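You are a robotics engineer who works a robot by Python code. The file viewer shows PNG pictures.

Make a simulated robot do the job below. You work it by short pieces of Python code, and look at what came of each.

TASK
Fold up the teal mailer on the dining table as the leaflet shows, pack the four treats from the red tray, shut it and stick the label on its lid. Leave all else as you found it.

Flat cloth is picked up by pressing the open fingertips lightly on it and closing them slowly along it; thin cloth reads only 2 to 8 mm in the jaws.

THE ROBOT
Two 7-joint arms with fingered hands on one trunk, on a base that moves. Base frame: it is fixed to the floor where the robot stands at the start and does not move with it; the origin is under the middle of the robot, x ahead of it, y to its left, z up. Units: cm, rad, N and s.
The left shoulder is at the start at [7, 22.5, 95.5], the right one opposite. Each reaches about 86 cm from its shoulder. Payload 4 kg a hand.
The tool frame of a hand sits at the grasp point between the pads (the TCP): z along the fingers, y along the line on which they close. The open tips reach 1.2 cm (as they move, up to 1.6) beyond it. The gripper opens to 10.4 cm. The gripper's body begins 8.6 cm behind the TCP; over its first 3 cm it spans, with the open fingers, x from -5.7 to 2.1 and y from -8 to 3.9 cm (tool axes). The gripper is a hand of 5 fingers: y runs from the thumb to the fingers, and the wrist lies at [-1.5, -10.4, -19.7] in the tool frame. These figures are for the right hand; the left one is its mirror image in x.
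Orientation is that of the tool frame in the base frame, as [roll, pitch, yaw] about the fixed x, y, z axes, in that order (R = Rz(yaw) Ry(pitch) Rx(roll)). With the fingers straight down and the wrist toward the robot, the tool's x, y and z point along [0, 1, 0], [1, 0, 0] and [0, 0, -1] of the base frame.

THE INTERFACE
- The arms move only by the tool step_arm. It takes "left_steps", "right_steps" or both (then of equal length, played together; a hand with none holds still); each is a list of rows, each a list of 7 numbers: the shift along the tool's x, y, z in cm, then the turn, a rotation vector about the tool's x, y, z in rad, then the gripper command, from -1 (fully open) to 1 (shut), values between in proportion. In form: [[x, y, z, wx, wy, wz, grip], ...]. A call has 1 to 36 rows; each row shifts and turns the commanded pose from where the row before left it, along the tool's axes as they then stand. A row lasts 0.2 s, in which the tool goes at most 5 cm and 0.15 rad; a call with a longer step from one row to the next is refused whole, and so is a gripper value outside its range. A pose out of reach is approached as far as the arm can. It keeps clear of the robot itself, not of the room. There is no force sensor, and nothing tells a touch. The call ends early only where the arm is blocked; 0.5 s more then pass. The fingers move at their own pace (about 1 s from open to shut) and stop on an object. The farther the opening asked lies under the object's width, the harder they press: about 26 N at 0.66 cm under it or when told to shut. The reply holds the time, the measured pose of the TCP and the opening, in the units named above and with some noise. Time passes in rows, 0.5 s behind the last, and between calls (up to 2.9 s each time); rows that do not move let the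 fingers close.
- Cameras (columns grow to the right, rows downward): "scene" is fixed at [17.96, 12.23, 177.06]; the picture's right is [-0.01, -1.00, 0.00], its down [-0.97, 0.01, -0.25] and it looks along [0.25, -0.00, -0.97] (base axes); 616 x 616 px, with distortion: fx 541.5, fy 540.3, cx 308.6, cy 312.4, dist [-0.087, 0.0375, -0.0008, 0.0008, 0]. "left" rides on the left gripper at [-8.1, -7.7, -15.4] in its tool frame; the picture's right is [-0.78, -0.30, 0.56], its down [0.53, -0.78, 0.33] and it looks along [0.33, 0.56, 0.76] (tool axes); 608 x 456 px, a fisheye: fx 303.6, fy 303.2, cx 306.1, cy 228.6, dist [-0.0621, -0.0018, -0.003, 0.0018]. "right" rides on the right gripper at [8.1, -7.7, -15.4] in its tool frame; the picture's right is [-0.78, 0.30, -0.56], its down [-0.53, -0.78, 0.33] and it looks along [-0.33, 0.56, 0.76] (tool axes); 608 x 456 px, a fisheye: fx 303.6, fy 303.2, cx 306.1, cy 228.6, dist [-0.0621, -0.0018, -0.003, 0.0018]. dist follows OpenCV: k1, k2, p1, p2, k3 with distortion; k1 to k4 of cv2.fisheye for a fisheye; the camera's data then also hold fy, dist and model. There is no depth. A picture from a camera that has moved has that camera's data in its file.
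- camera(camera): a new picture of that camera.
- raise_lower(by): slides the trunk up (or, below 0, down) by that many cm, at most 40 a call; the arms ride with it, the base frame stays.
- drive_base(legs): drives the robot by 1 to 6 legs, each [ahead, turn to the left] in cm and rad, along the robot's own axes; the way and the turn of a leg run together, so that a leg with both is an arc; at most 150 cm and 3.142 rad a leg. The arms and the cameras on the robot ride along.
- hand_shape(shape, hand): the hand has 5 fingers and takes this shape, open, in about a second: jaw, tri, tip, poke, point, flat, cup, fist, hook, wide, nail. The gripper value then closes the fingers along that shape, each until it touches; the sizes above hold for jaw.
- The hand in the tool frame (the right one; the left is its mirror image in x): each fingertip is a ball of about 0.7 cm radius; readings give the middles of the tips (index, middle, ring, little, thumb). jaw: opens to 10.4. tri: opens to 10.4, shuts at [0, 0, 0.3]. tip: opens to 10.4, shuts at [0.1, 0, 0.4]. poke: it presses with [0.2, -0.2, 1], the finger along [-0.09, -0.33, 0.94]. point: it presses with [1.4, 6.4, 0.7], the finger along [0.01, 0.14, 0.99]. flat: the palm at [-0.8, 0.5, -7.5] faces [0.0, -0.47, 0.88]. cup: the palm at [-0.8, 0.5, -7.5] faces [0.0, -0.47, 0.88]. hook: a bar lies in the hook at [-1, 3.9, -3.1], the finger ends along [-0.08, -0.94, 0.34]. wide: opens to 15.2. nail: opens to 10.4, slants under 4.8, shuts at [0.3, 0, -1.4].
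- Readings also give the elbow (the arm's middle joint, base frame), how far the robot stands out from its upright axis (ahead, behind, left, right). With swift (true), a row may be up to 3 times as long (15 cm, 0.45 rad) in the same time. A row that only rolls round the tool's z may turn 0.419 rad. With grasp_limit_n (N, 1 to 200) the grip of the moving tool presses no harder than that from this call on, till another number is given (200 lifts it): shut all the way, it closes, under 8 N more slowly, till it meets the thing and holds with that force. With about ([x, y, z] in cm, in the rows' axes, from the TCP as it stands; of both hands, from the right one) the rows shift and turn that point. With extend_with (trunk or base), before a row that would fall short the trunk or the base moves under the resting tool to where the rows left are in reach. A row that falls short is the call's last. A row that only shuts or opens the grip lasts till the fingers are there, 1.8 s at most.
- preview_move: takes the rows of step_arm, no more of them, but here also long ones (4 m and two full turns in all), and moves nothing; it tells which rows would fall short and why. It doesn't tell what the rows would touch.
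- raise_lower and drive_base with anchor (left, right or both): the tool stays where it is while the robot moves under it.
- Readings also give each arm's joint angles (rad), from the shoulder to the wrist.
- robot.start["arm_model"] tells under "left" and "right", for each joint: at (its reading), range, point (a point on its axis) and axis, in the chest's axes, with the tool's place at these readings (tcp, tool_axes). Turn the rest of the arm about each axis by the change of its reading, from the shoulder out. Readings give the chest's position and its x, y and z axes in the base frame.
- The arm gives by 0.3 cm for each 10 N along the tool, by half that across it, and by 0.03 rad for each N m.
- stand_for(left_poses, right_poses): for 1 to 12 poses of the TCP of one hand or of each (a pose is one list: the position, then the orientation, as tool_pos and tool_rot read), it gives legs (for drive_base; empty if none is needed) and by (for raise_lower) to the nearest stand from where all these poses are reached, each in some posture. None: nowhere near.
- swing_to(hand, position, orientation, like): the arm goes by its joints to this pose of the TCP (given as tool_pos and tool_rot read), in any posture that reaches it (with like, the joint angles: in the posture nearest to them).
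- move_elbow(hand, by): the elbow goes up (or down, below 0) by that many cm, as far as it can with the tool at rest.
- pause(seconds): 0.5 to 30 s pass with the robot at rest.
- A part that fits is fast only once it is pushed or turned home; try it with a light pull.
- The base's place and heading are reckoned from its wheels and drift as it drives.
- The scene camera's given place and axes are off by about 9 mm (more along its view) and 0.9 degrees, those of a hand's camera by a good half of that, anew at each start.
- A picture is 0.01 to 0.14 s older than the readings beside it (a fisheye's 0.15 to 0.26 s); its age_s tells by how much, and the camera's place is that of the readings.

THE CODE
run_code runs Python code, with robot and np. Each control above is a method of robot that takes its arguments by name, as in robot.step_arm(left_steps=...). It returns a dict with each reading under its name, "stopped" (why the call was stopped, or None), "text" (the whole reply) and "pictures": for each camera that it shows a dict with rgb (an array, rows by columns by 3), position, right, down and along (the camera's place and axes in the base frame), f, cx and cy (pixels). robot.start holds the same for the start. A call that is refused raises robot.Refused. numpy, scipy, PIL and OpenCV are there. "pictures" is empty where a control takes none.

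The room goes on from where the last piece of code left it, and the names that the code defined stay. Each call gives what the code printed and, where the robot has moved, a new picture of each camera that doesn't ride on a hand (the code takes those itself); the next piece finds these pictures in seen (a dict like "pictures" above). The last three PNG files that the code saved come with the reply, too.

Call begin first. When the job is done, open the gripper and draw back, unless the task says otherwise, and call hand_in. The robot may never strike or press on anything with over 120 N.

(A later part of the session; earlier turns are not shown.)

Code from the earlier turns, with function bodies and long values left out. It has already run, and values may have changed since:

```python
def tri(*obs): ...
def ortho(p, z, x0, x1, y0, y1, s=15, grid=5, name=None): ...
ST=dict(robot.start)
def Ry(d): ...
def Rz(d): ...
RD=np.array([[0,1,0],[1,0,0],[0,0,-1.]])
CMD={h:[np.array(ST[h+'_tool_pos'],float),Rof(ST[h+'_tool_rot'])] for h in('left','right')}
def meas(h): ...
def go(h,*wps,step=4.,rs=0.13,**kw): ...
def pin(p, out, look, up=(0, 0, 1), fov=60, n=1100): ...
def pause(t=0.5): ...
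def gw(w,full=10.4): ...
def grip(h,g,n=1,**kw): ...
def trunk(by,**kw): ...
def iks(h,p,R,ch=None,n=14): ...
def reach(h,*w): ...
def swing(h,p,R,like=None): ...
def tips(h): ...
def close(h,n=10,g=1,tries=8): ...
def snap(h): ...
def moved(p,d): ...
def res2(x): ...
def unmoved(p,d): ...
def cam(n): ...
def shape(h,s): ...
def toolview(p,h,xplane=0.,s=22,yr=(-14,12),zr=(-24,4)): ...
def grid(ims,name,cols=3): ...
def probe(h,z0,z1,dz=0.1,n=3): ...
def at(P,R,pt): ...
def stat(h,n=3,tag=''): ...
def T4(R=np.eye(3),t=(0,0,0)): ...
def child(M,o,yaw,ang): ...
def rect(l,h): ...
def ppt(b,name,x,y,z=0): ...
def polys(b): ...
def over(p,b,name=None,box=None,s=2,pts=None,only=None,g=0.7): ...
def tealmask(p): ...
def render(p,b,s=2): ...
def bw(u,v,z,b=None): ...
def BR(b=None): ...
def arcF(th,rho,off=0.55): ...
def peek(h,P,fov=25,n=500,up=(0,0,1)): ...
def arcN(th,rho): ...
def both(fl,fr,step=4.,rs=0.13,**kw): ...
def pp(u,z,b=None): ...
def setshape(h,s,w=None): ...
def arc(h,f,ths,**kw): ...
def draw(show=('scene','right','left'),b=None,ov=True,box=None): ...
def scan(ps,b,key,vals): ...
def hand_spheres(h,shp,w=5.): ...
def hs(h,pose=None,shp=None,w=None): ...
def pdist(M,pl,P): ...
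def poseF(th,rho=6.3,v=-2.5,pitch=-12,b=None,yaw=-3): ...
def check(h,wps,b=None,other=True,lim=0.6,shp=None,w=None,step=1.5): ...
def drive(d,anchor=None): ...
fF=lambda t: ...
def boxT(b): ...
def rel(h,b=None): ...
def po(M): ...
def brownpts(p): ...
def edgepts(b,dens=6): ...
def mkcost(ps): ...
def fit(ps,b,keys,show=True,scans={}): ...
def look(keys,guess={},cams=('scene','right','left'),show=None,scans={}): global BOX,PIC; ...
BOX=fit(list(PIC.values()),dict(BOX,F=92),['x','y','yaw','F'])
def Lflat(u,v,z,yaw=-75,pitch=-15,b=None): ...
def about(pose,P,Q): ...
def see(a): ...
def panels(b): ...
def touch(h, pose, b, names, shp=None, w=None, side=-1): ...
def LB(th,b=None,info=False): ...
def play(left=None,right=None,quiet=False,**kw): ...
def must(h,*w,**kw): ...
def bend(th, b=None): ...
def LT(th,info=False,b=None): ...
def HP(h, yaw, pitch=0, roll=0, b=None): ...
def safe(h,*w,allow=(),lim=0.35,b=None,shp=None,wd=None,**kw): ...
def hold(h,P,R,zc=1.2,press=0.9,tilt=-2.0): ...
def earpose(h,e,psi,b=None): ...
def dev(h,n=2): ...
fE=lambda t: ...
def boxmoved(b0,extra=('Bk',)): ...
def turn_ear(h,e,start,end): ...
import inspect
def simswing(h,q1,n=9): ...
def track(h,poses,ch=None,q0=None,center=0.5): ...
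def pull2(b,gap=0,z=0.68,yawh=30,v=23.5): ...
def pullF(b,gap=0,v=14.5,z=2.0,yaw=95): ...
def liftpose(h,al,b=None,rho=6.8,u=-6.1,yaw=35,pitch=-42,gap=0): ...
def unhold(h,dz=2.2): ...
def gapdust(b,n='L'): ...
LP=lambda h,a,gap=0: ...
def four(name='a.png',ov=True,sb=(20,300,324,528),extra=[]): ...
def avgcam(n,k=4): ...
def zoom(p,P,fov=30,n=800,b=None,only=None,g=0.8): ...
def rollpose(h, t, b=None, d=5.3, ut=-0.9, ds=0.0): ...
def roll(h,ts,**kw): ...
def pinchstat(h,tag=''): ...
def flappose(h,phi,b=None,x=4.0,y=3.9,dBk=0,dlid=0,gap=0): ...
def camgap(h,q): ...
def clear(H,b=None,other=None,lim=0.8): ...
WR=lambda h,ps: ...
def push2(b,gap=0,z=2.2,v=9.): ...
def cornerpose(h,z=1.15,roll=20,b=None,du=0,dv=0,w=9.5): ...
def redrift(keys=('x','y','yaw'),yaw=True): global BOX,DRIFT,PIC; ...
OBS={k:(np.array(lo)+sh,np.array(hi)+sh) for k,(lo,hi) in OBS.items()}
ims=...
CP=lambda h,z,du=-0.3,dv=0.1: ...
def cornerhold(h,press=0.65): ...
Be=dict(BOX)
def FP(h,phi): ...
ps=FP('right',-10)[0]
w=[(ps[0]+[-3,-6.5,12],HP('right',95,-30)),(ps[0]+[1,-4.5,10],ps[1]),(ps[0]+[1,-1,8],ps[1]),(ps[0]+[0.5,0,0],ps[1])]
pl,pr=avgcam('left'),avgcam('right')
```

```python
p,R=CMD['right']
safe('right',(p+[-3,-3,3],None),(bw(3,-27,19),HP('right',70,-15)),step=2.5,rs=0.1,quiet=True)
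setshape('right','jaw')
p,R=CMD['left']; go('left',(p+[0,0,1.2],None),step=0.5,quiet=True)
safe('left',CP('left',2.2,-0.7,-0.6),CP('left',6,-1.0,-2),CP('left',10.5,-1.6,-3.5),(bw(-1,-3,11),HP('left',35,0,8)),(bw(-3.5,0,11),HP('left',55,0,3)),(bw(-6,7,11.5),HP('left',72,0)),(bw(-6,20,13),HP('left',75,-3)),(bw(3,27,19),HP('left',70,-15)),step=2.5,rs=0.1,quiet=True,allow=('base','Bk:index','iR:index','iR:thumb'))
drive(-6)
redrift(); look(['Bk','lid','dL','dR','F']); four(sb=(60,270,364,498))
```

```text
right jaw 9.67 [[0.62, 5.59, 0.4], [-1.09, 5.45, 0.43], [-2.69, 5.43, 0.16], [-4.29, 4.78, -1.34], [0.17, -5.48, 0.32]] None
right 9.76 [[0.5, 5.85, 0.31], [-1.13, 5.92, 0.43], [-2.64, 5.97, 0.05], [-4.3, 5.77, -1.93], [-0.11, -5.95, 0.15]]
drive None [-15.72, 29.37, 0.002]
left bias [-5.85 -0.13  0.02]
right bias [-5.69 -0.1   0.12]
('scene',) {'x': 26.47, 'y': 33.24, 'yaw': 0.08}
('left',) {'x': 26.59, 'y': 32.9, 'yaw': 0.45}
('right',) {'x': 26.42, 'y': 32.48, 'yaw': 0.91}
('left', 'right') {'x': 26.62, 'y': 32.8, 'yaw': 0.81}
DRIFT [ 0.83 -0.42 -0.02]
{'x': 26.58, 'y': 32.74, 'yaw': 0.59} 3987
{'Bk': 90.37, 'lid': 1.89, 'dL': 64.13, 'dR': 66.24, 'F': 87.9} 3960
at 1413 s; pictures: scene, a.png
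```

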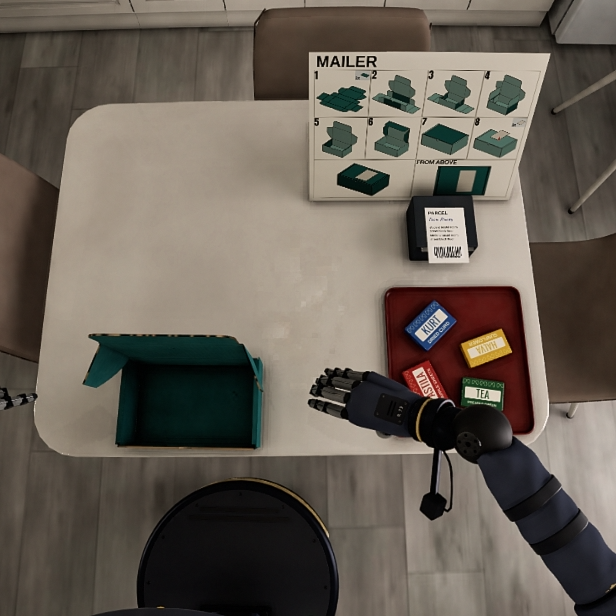

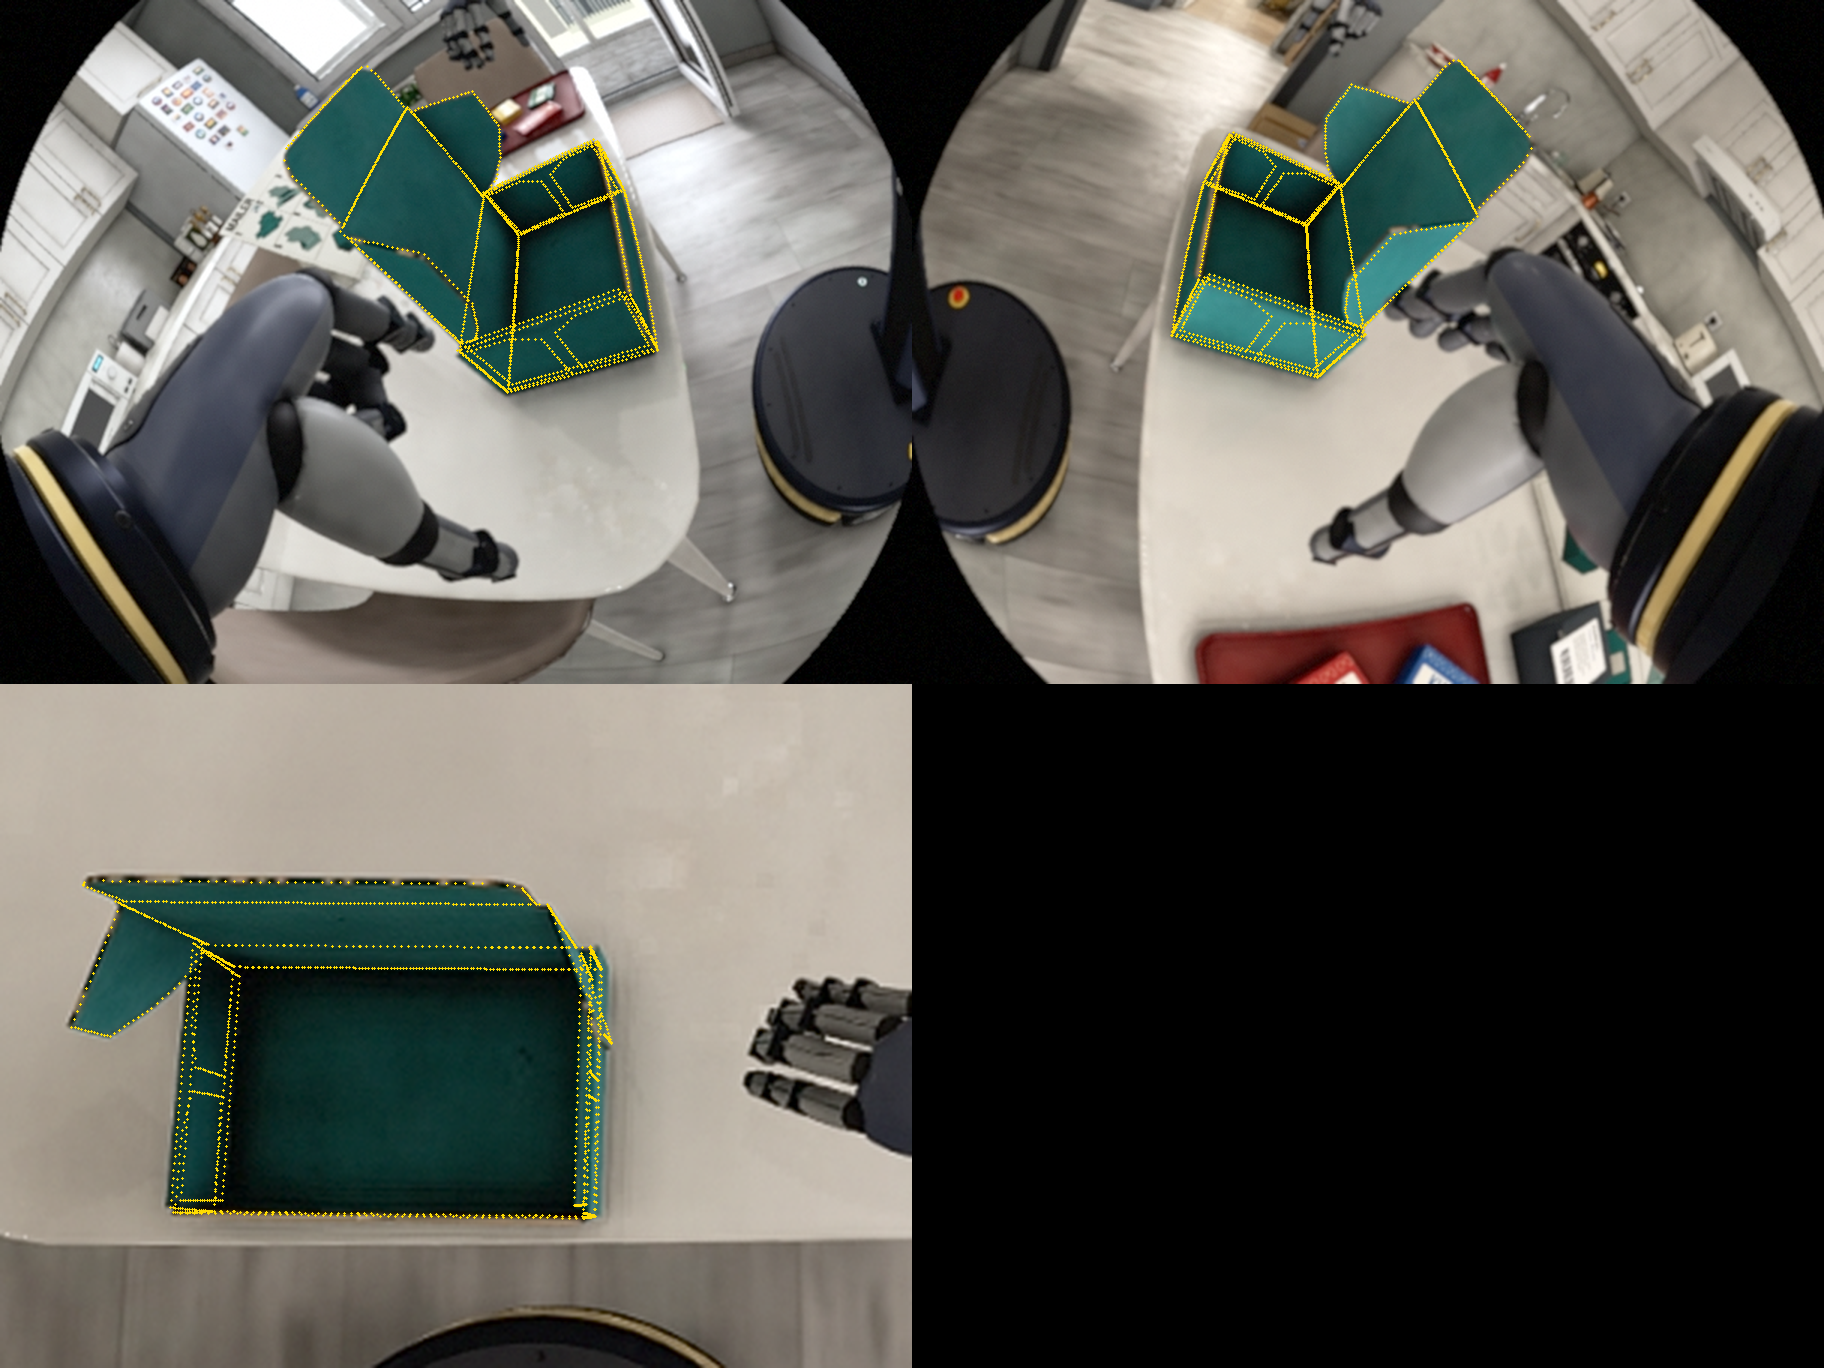

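```python
safe('right',([27,-10,94],Rz(25)@RD),step=3,quiet=True); pause(0.5); pA=avgcam('right')
safe('right',([34,-27,92],Rz(15)@RD),step=3,quiet=True); pause(0.5); pB=avgcam('right'); pS=avgcam('scene')
print(pA['position'],pB['position'])
grid([ortho(p,77.6,22,50,-30,-2,s=28,grid=2) for p in (pA,pB,pS)],'a.png',2)
```

```text
[ 15.99  -6.24 109.53] [ 23.71 -21.31 107.43]
at 1423 s; pictures: scene, a.png
```

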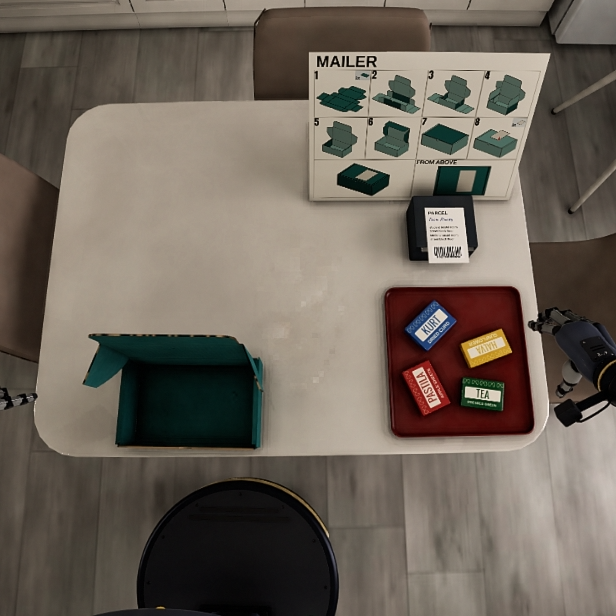

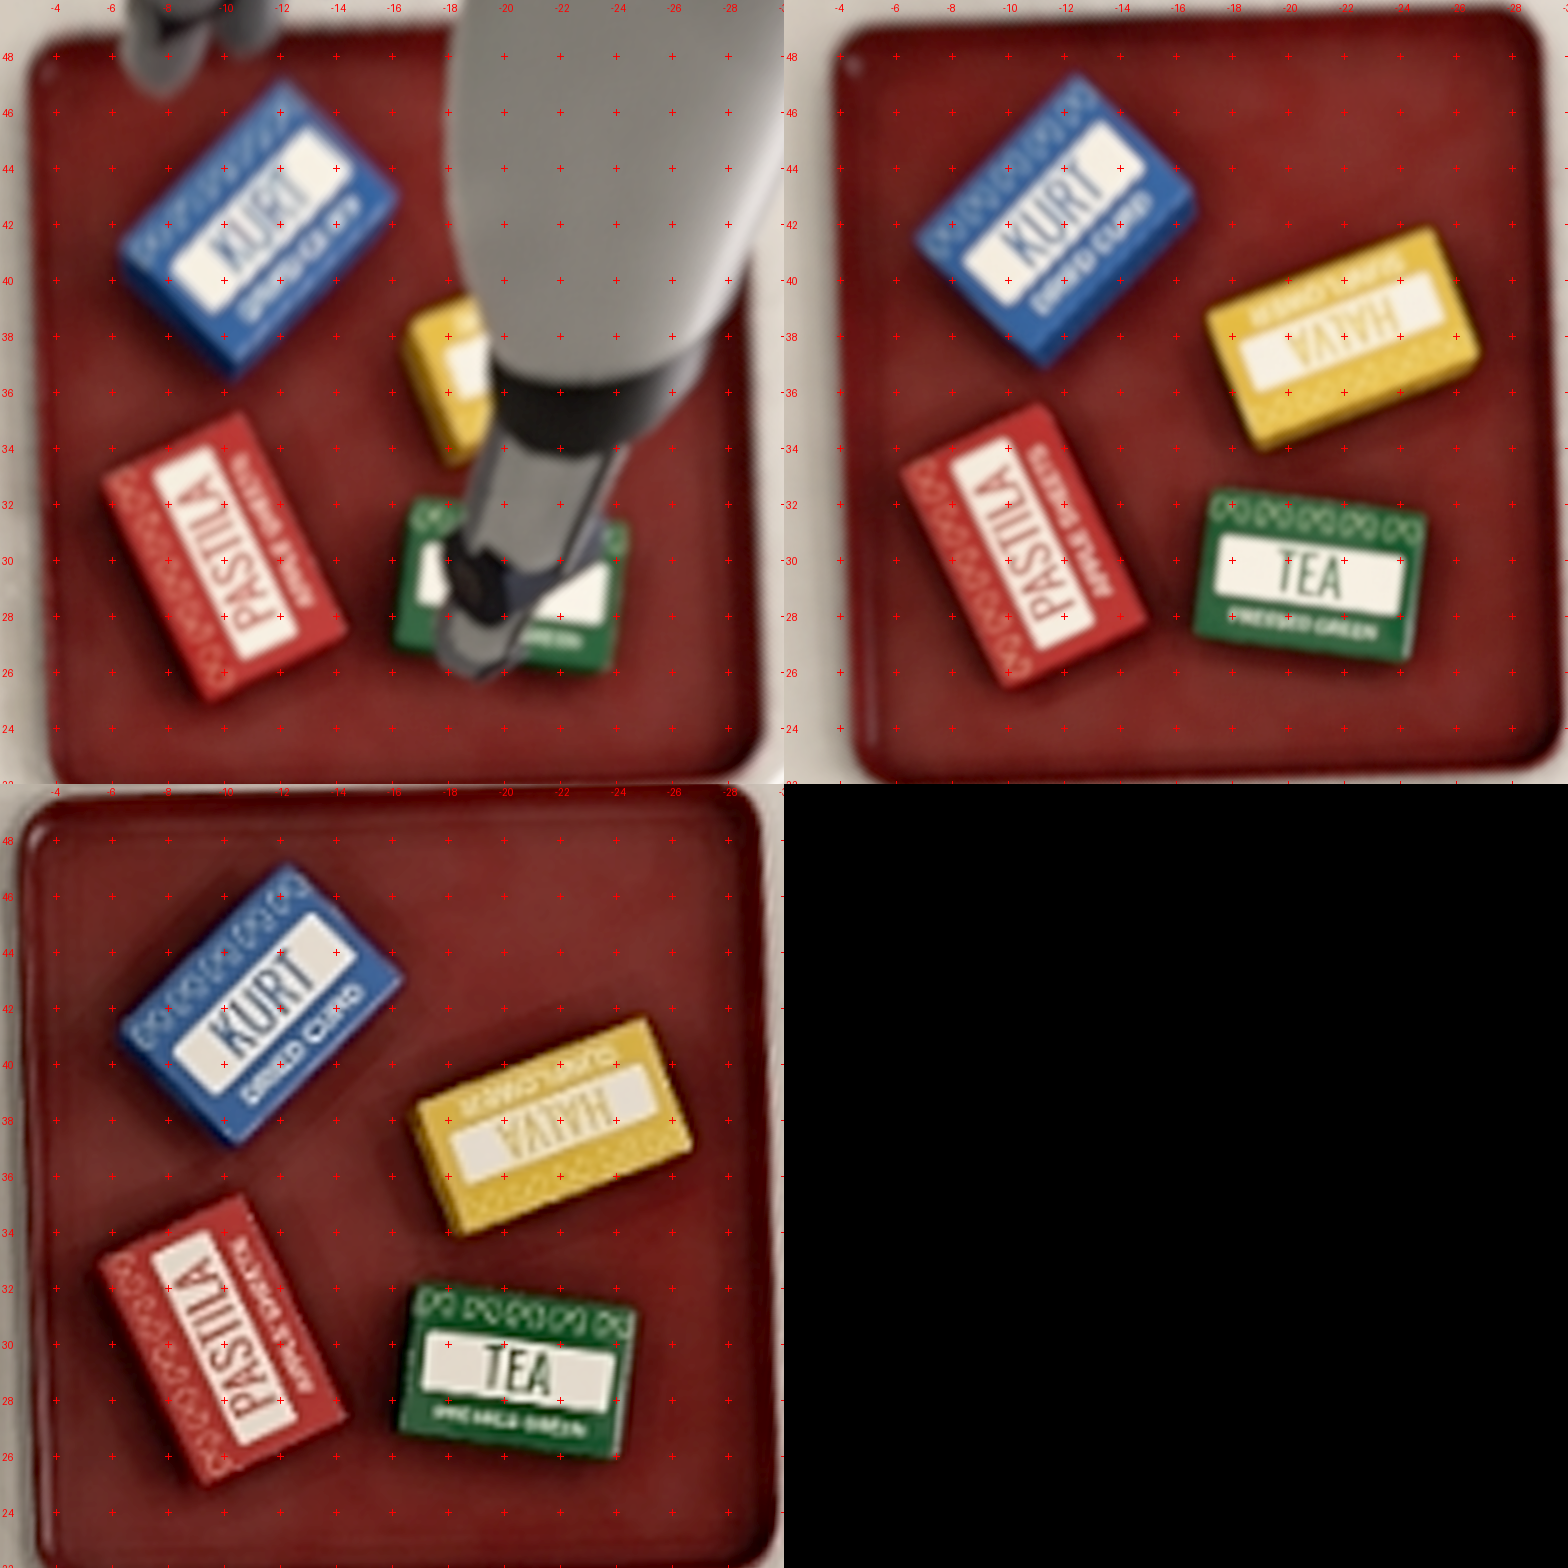

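```python
safe('right',([36,-8,92],Rz(-15)@Ry(-20)@RD),step=3,quiet=True); pause(0.5); pC=avgcam('right')
qB=pin(pB,'a.png',[57,-15,83],fov=40,n=900); qC=pin(pC,'b.png',[57,-15,83],fov=45,n=900); qS=pin(pS,'c.png',[57,-15,83],fov=14,n=900,up=(1,0,0))
print(pC['position'])
```

```text
[ 25.64   3.35 103.78]
at 1429 s; pictures: scene, a.png, b.png, c.png
```

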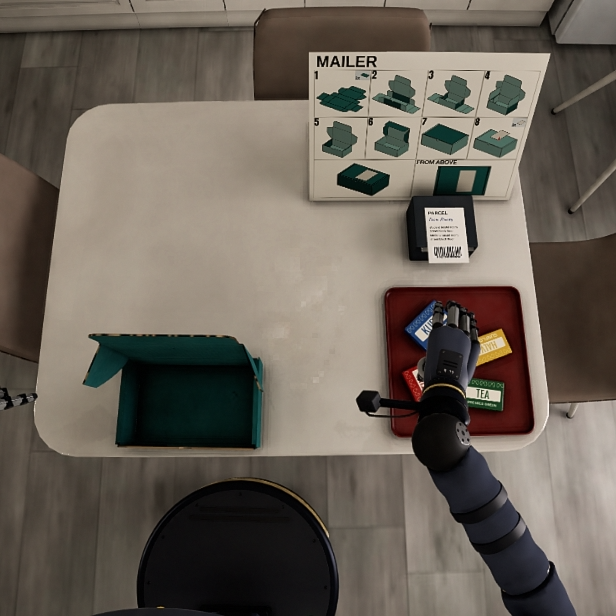

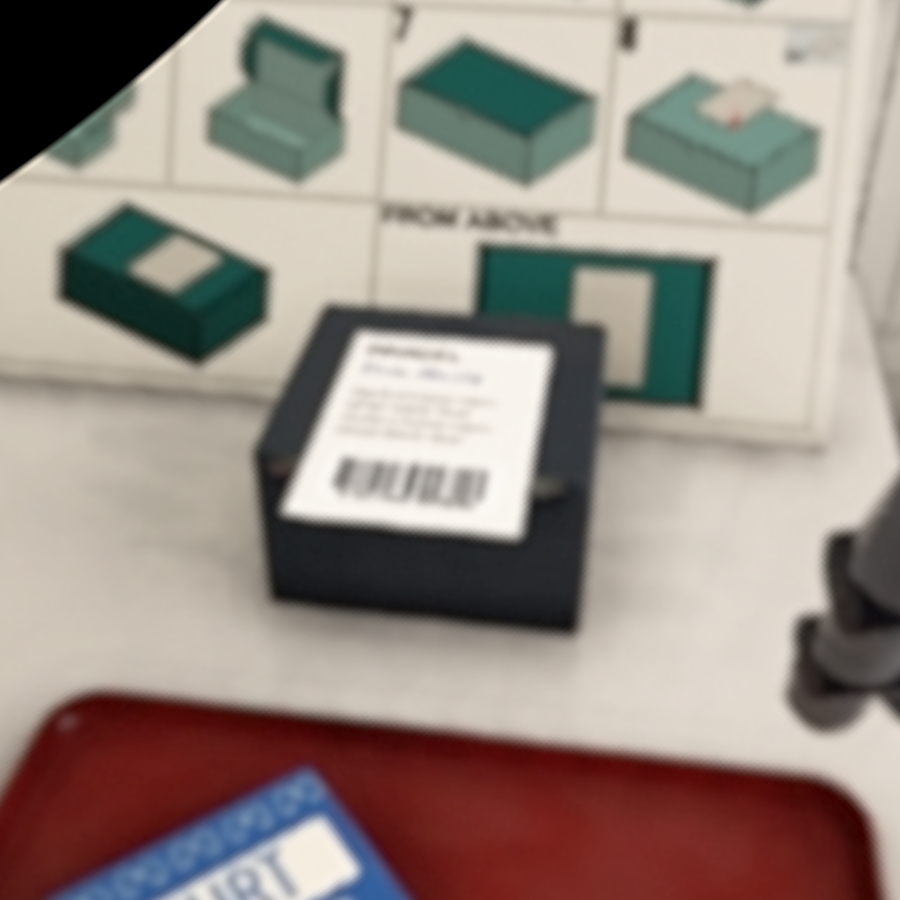

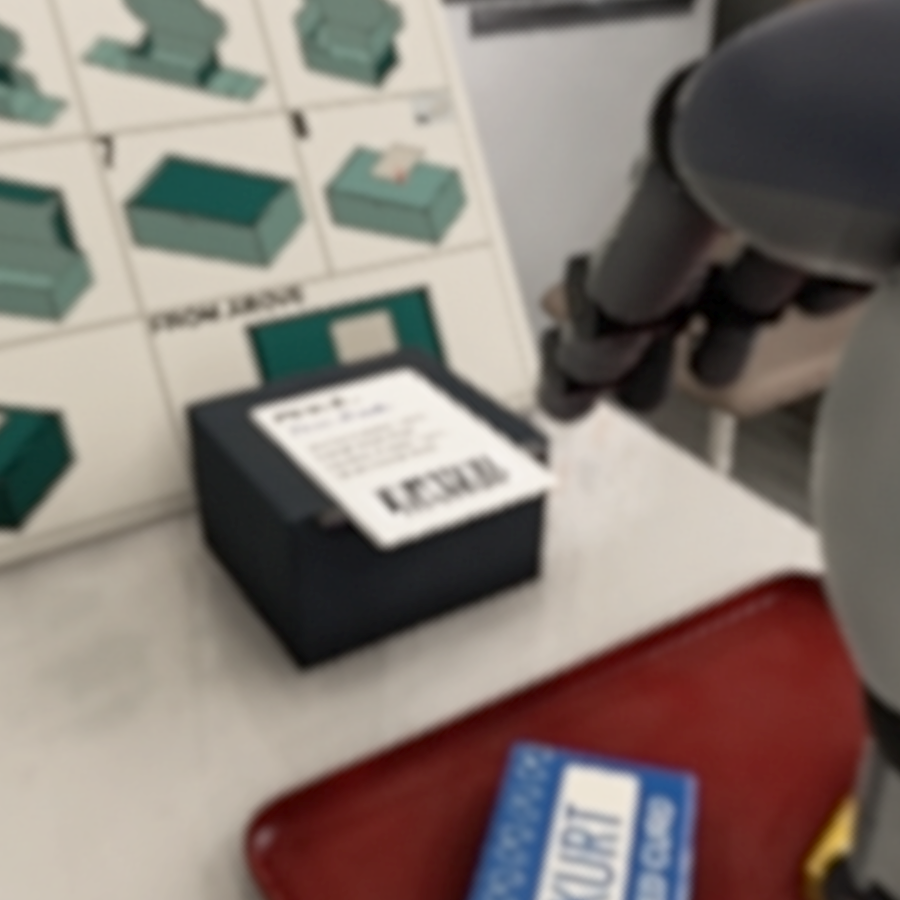

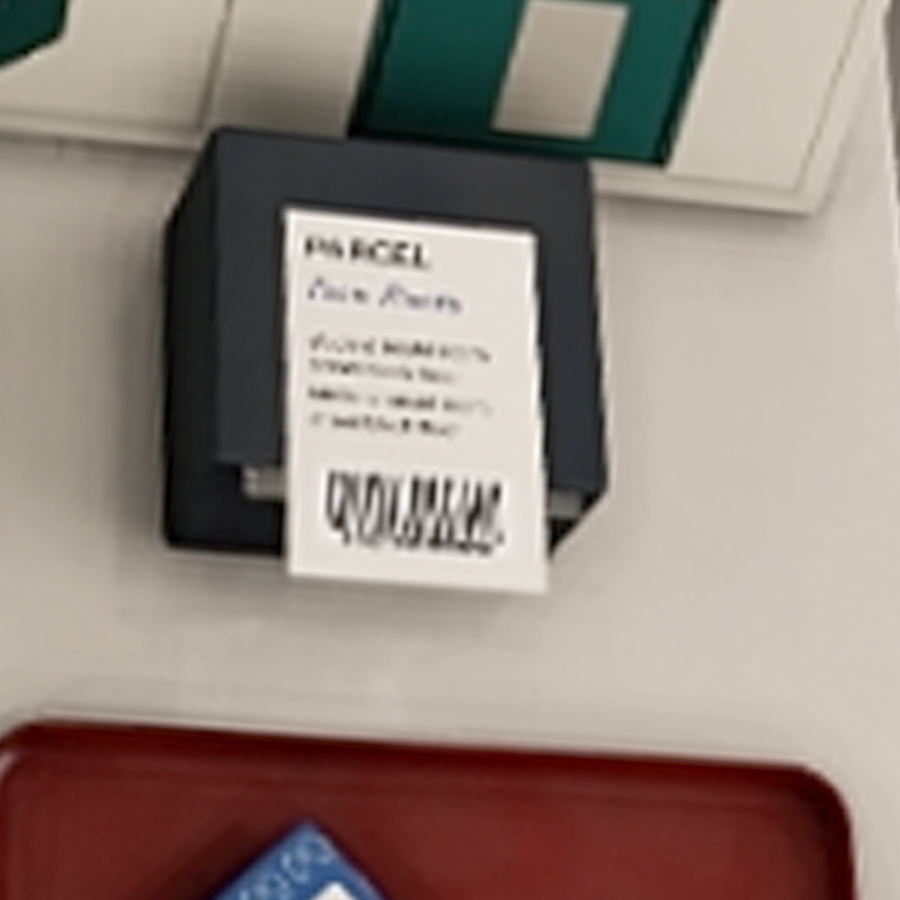

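```python
pts={'NL':((279,518),(384,548),(288,574)),'NR':((525,540),(560,481),(548,593)),'FL':((355,329),(248,408),(284,208)),'FR':((556,346),(406,367),(536,233)),
'dispTopNL':((256,450),(292,520),(216,462)),'dispBotNL':((272,599),(303,668),(166,545)),'dispTopFL':((329,304),(187,407),(216,128)),'kurtcorner':((310,766),(694,773),(310,820))}
LB={}
for k,(a,b,c) in pts.items():
    X,e=tri((qB,*a),(qC,*b),(qS,*c)); LB[k]=X; print(k,X,e,'B+C',tri((qB,*a),(qC,*b))[0],'C+S',tri((qC,*b),(qS,*c))[0])
print(np.linalg.norm(LB['NL']-LB['NR']),np.linalg.norm(LB['NL']-LB['FL']))
```

```text
NL [ 52.92 -10.23  82.56] [0.0, 0.17, 0.17] B+C [ 53.13 -10.15  82.4 ] C+S [ 52.91 -10.22  82.57]
NR [ 53.31 -17.99  82.52] [0.11, 0.31, 0.26] B+C [ 53.83 -18.04  82.22] C+S [ 53.14 -17.8   82.74]
FL [64.19 -9.81 82.97] [0.08, 0.23, 0.19] B+C [64.7  -9.74 82.71] C+S [64.1  -9.75 83.03]
FR [ 64.62 -17.59  82.79] [0.15, 0.34, 0.27] B+C [ 65.45 -17.65  82.39] C+S [ 64.46 -17.45  82.89]
dispTopNL [56.22 -8.23 82.49] [0.18, 0.14, 0.16] B+C [56.65 -8.23 82.27] C+S [56.01 -8.11 82.64]
dispBotNL [56.22 -8.21 75.63] [0.16, 0.19, 0.18] B+C [56.69 -8.18 75.29] C+S [55.93 -8.04 75.96]
dispTopFL [66.87 -7.95 82.35] [0.16, 0.17, 0.13] B+C [67.4  -7.91 82.1 ] C+S [66.75 -7.87 82.37]
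kurtcorner [ 44.5  -13.23  80.07] [0.74, 2.92, 2.45] B+C [ 42.31 -13.81  81.63] C+S [ 44.54 -13.49  79.1 ]
7.770862184386603 11.293226742277616
at 1429 s; pictures: none, as the robot has not moved
```

```python
OBS['disp']=(np.array([52.8,-20.5,75]),np.array([68,-7.5,83]))
HELD={}
_hs0=hs if '_hs0' not in globals() else _hs0
def hs(h,pose=None,shp=None,w=None):
    P,r,t=_hs0(h,pose,shp,w)
    if h in HELD:
        p,R=(pose or CMD[h])[:2]; Q=HELD[h]; P=np.vstack([P,p+Q@R.T]); r=np.r_[r,np.full(len(Q),0.3)]; t=np.r_[t,['load']*len(Q)]
    return P,r,t
TR={'TEA':(29.15,-20.65,-6.8,5.4,7.95),'KURT':(42.25,-11.45,45,5.8,8.45),'HALVA':(37.9,-21.95,20.4,5.0,8.75),'PASTILA':(30.25,-10.1,-64.7,5.78,8.85)}
OFF=0.5; GZ=76.85
def pick(n):
    x,y,yaw,w,L=TR[n]; R=Rz(yaw)@RD; P=np.array([x,y,GZ])+R@[OFF,0,0]
    grip('right',gw(w+1.4),n=2,quiet=True,grasp_limit_n=200)
    safe('right',(P+[0,0,10],R),(P+[0,0,4],R),step=3,quiet=True); pause(0.5)
    im=zoom(cam('right'),[x,y,77],45,700)
    go('right',(P,R),step=0.8,quiet=True); d=dev('right'); print('down',d)
    assert d[0]<0.45
    wd=close('right',12)
    assert abs(wd-w)<0.7, 'width'
    go('right',(P+[0,0,1.5],R),step=0.6,quiet=True); go('right',(P+[0,0,10],R),step=2,quiet=True); pause(0.5)
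    HELD['right']=np.array([[a-OFF,b,c] for a in np.linspace(-L/2+.3,L/2-.3,7) for b in (-w/2+.3,0,w/2-.3) for c in (-0.3,1.15)])
    print('held',ST['right_gripper_width']); return [im,zoom(cam('right'),meas('right')[0],50,700)]
trunk(5)
ims=pick('TEA'); grid(ims,'a.png',2)
```

```text
left bias [-0.02  0.02  5.11]
right bias [0.1  0.01 5.08]
chest [-15.37, 29.41, 124.17]
down (0.15973340531961255, [-0.12, 0.1, -0.04], [0.0, 0.003, 0.002])
right closing [4.9, 4.67, 4.67]
Traceback (most recent call last):
  File "code166", line 24, in <module>
    ims=pick('TEA'); grid(ims,'a.png',2)
  File "code166", line 19, in pick
    assert abs(wd-w)<0.7, 'width'
           ^^^^^^^^^^^^^
AssertionError: width
at 1444 s; pictures: scene
```

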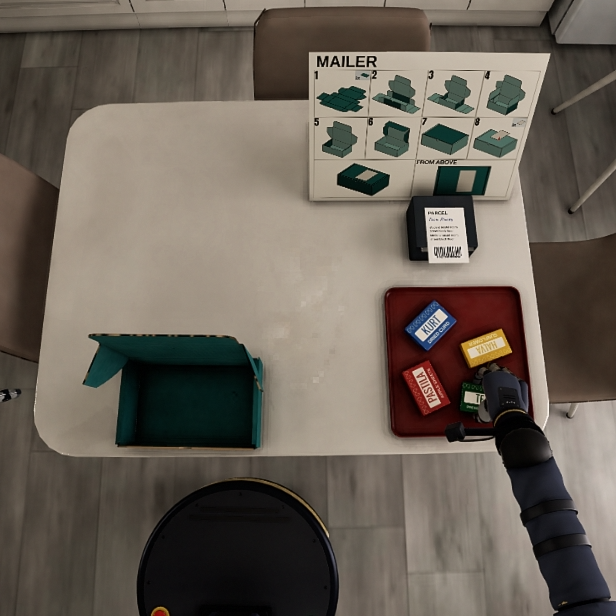

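```python
print(ST['right_fingertips']); ims=[zoom(cam('right'),meas('right')[0],50,700)]
p,R=CMD['right']; go('right',(p+[0,0,1.5],R),step=0.5,quiet=True); pause(0.5)
print(ST['right_gripper_width'],ST['right_fingertips']); ims.append(zoom(cam('right'),meas('right')[0],50,700)); grid(ims,'a.png',2)
```

```text
[[0.7, 2.92, 0.33], [-1.08, 2.93, 0.47], [-2.73, 2.89, 0.0], [-4.32, 2.54, -1.23], [0.11, -3.58, 0.31]]
4.64 [[0.7, 2.92, 0.33], [-1.08, 2.93, 0.47], [-2.73, 2.89, 0.0], [-4.32, 2.54, -1.23], [-0.09, -3.71, 0.4]]
at 1446 s; pictures: scene, a.png
```

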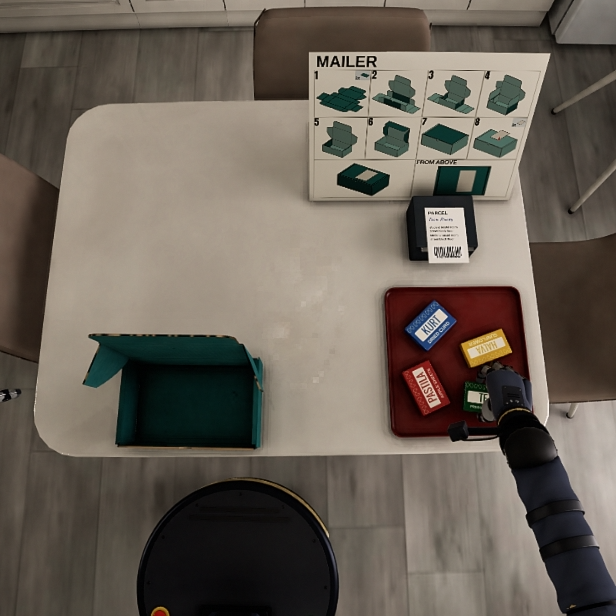

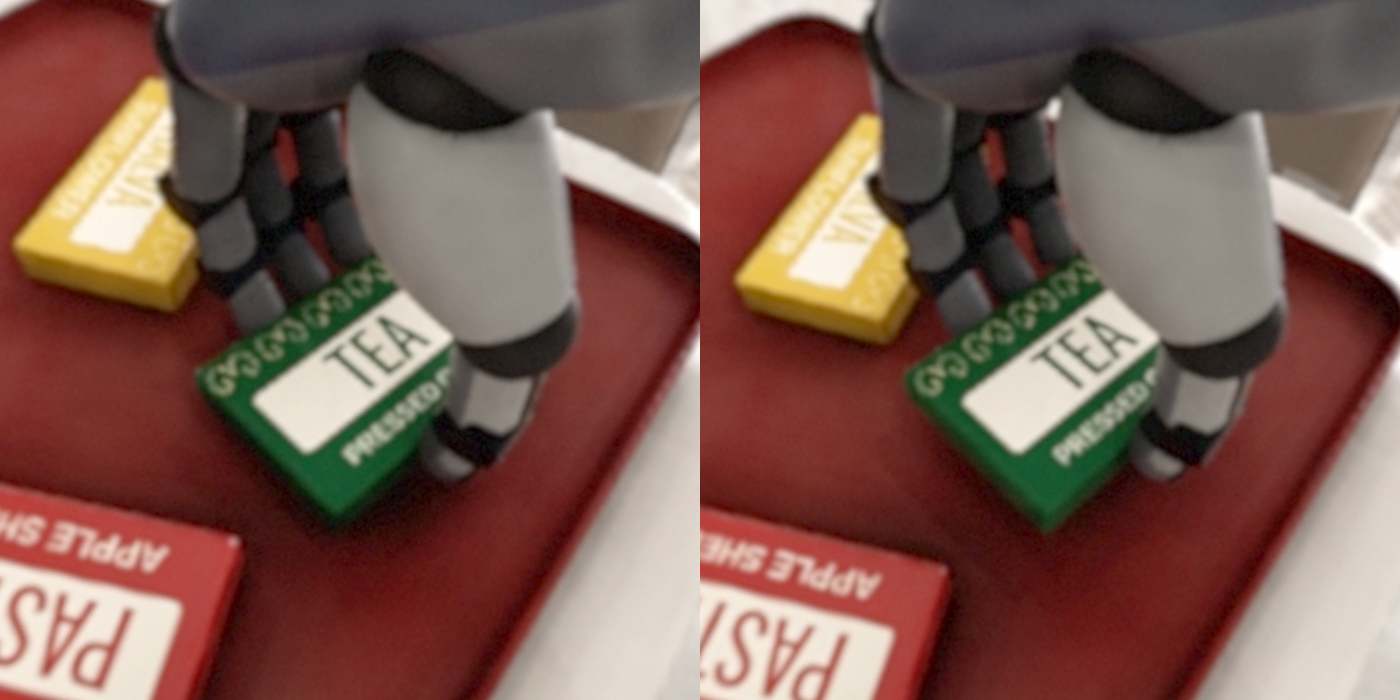

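```python
def setheld(n):
    x,y,yaw,w,L=TR[n]; F=np.array(ST['right_fingertips']); cy=(F[:2,1].mean()+F[4,1])/2
    HELD['right']=np.array([[a-OFF,b+cy,c] for a in np.linspace(-L/2+.3,L/2-.3,7) for b in (-w/2+.3,0,w/2-.3) for c in (-0.3,1.15)]); return cy
def carry(v,ztcp,cy,u=0.3):
    R=HP('right',0); T=lambda z,du=0: bw(u-cy+du,v+OFF,z)
    w=[(bw(-4,-30,13),HP('right',10)),(bw(-6.5,-20,12),HP('right',12)),(bw(-6,-8,11),HP('right',8)),(bw(-2.5,v*0.6+OFF,10.6),R),(T(9,-0.5),R),(T(ztcp+1.2),R)]
    print(check('right',w,lim=1.0))
    safe('right',*w,step=2.5,rs=0.1,quiet=True,lim=0.5); return T
cy=setheld('TEA'); p,R=CMD['right']; go('right',(p+[0,0,9],R),step=2,quiet=True)
T=carry(-4.8,1.7,cy); pause(0.5)
ims=[over(cam('right'),BOX,s=1.5)]
for z in (2.2,1.9,1.7):
    go('right',(T(z),None),step=0.3,quiet=True); print(z,dev('right'))
ims.append(over(cam('right'),None,s=1.5)); grid(ims,'a.png',2)
```

```text
{}
2.2 (0.285982846649822, [-0.28, 0.07, -0.03], [-0.0, 0.003, 0.002])
1.9 (0.25773780228350723, [-0.19, 0.18, 0.0], [-0.0, 0.003, 0.002])
1.7 (0.18345798867743585, [-0.1, 0.15, -0.05], [-0.0, 0.003, 0.002])
at 1459 s; pictures: scene, a.png
```

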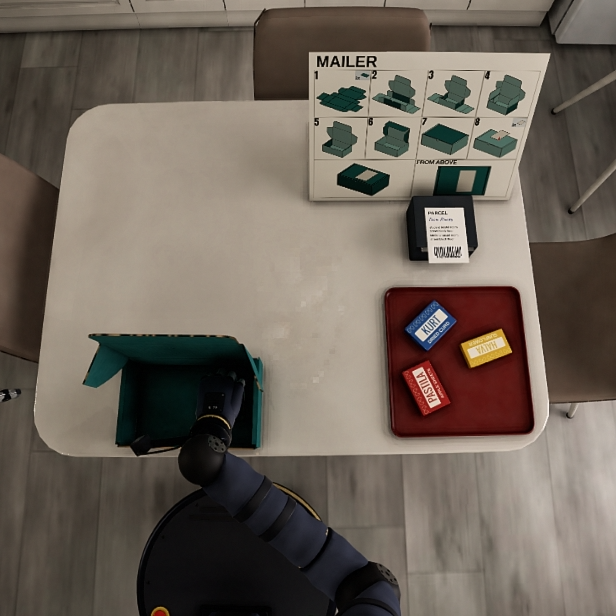

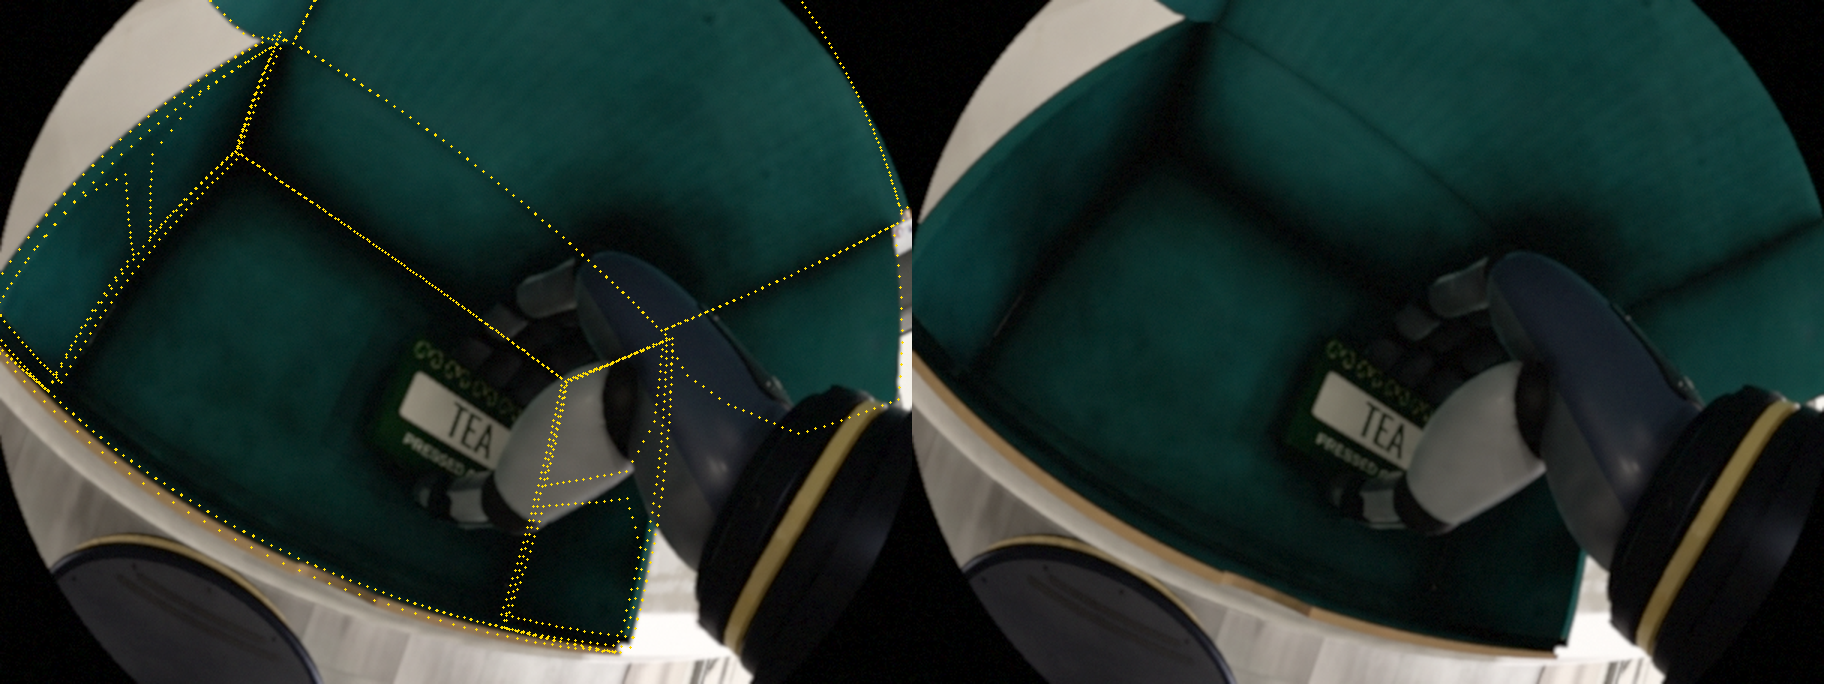

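```python
def release(n,T,v):
    w=TR[n][3]; grip('right',gw(w+0.9),n=3,quiet=True); pause(0.8); HELD.pop('right',None)
    im=zoom(cam('right'),meas('right')[0],60,700,g=0.55)
    R=HP('right',0)
    safe('right',(T(9,-0.3),R),(bw(-2.5,v*0.6+OFF,10.6),R),(bw(-6,-8,11),HP('right',8)),(bw(-6.5,-20,12),HP('right',12)),(bw(-4,-30,13),HP('right',10)),step=2.5,rs=0.1,quiet=True,allow=('base',),lim=0.3)
    return im
go('right',(T(1.5),None),step=0.2,quiet=True); print(dev('right'))
ims=[release('TEA',T,-4.8)]
ims.append(over(cam('scene'),None,None,(110,320,280,490),4))
src=inspect.getsource(pick).replace("assert abs(wd-w)<0.7, 'width'","assert -1.2<wd-w<0.3, 'width'"); exec(src)
ims+=pick('KURT'); print(ST['right_fingertips']); grid(ims,'a.png',2)
```

```text
(0.23163944743841056, [-0.1, 0.15, 0.15], [-0.0, 0.003, 0.002])
down (0.18315615405592767, [0.04, 0.12, -0.13], [0.0, 0.004, -0.0])
right closing [5.46, 5.44]
held 5.37
[[0.63, 3.35, 0.39], [-1.04, 3.36, 0.44], [-2.76, 3.55, 0.04], [-4.2, 4.31, -1.24], [0.04, -3.59, 0.34]]
at 1478 s; pictures: scene, a.png
```

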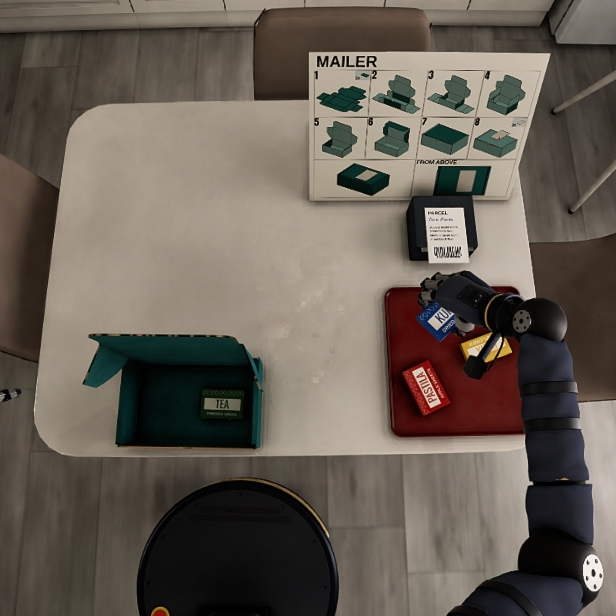

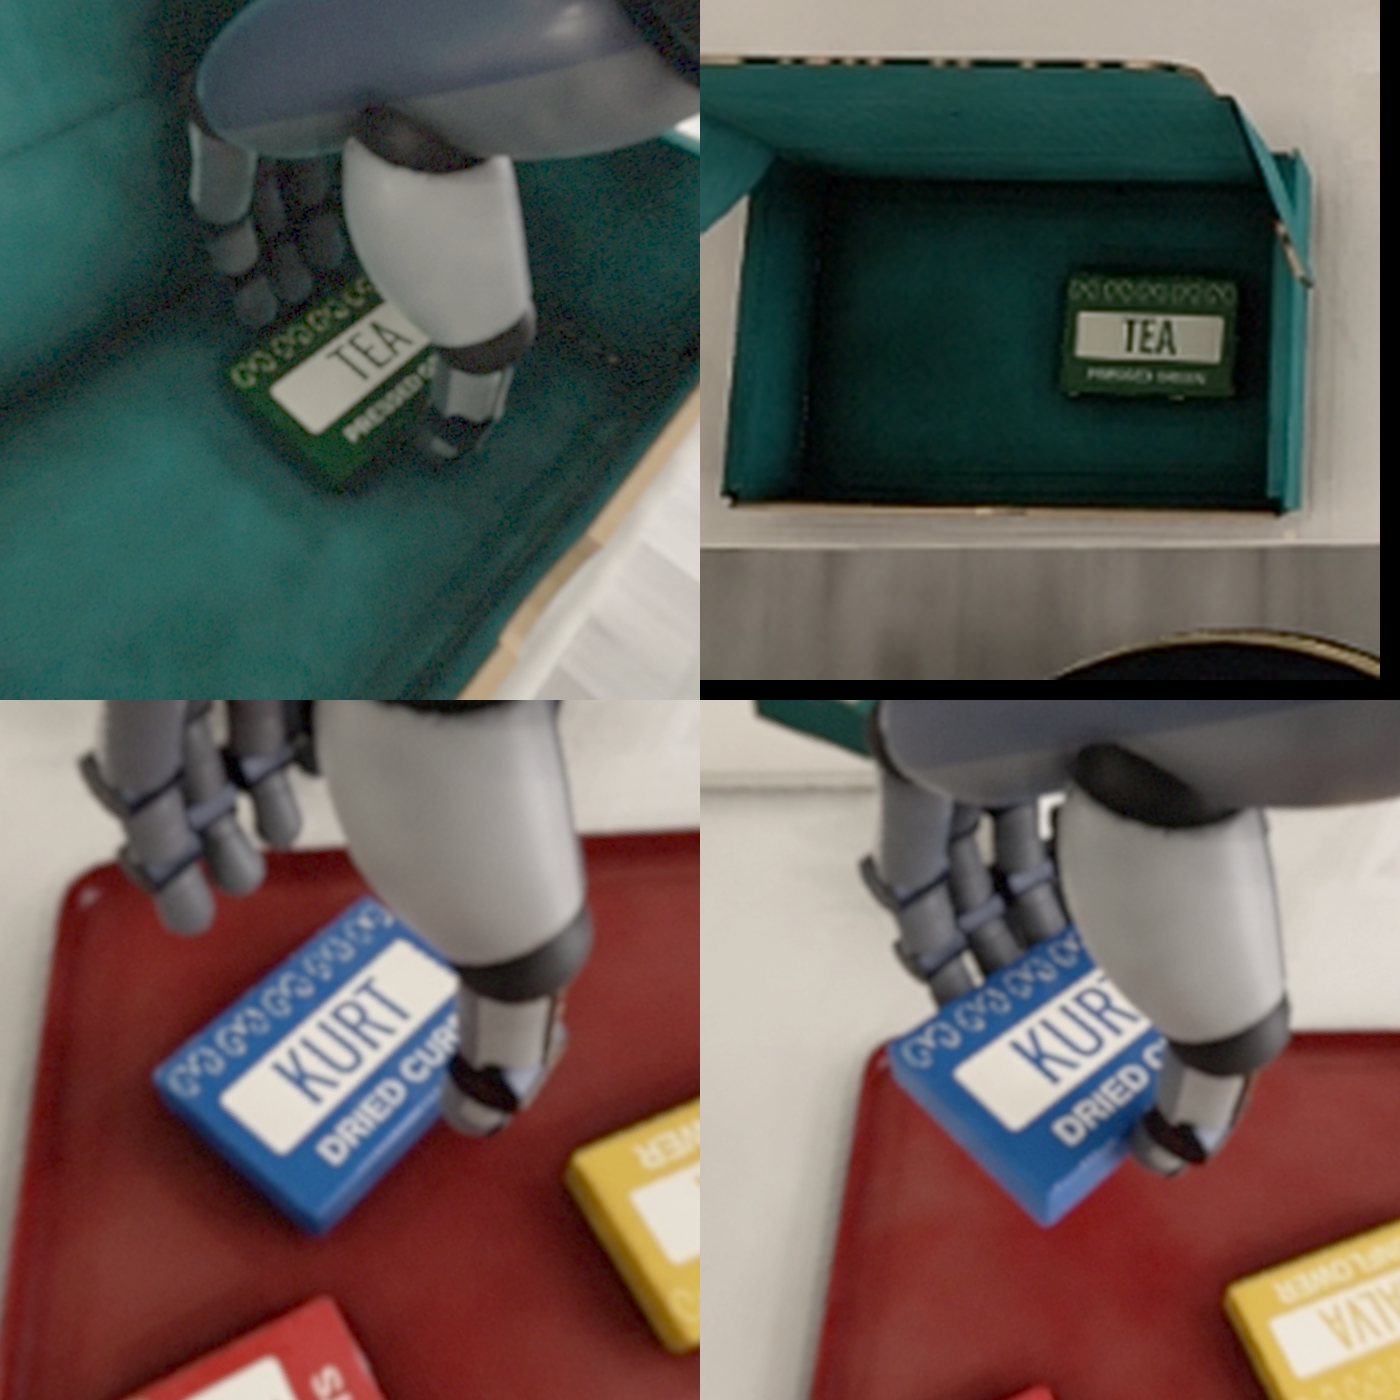

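```python
cy=setheld('KURT'); T=carry(4.8,1.7,cy)
for z in (2.1,1.8,1.6):
    go('right',(T(z),None),step=0.3,quiet=True); print(z,dev('right'))
ims=[release('KURT',T,4.8)]
ims.append(over(cam('scene'),None,None,(110,320,280,490),4))
ims+=pick('HALVA'); print(ST['right_fingertips']); grid(ims,'a.png',2)
pS2=avgcam('scene'); ortho(pS2,77.2,17,37,18,48,s=30,grid=2,name='b.png')
```

```text
{}
2.1 (0.025009663890907564, [-0.02, 0.0, 0.01], [0.002, 0.002, 0.003])
1.8 (0.24280300826291237, [-0.17, 0.08, -0.15], [0.003, 0.002, 0.003])
1.6 (0.2050403988085704, [-0.09, 0.15, -0.11], [0.003, 0.002, 0.003])
down (0.2457486074208496, [-0.02, 0.2, -0.14], [0.0, 0.003, 0.003])
right closing [4.39, 4.37]
held 4.31
[[0.65, 2.91, 0.42], [-1.07, 2.92, 0.39], [-2.71, 2.89, -0.05], [-4.43, 2.55, -1.22], [0.04, -3.12, 0.32]]
at 1508 s; pictures: scene, a.png, b.png
```

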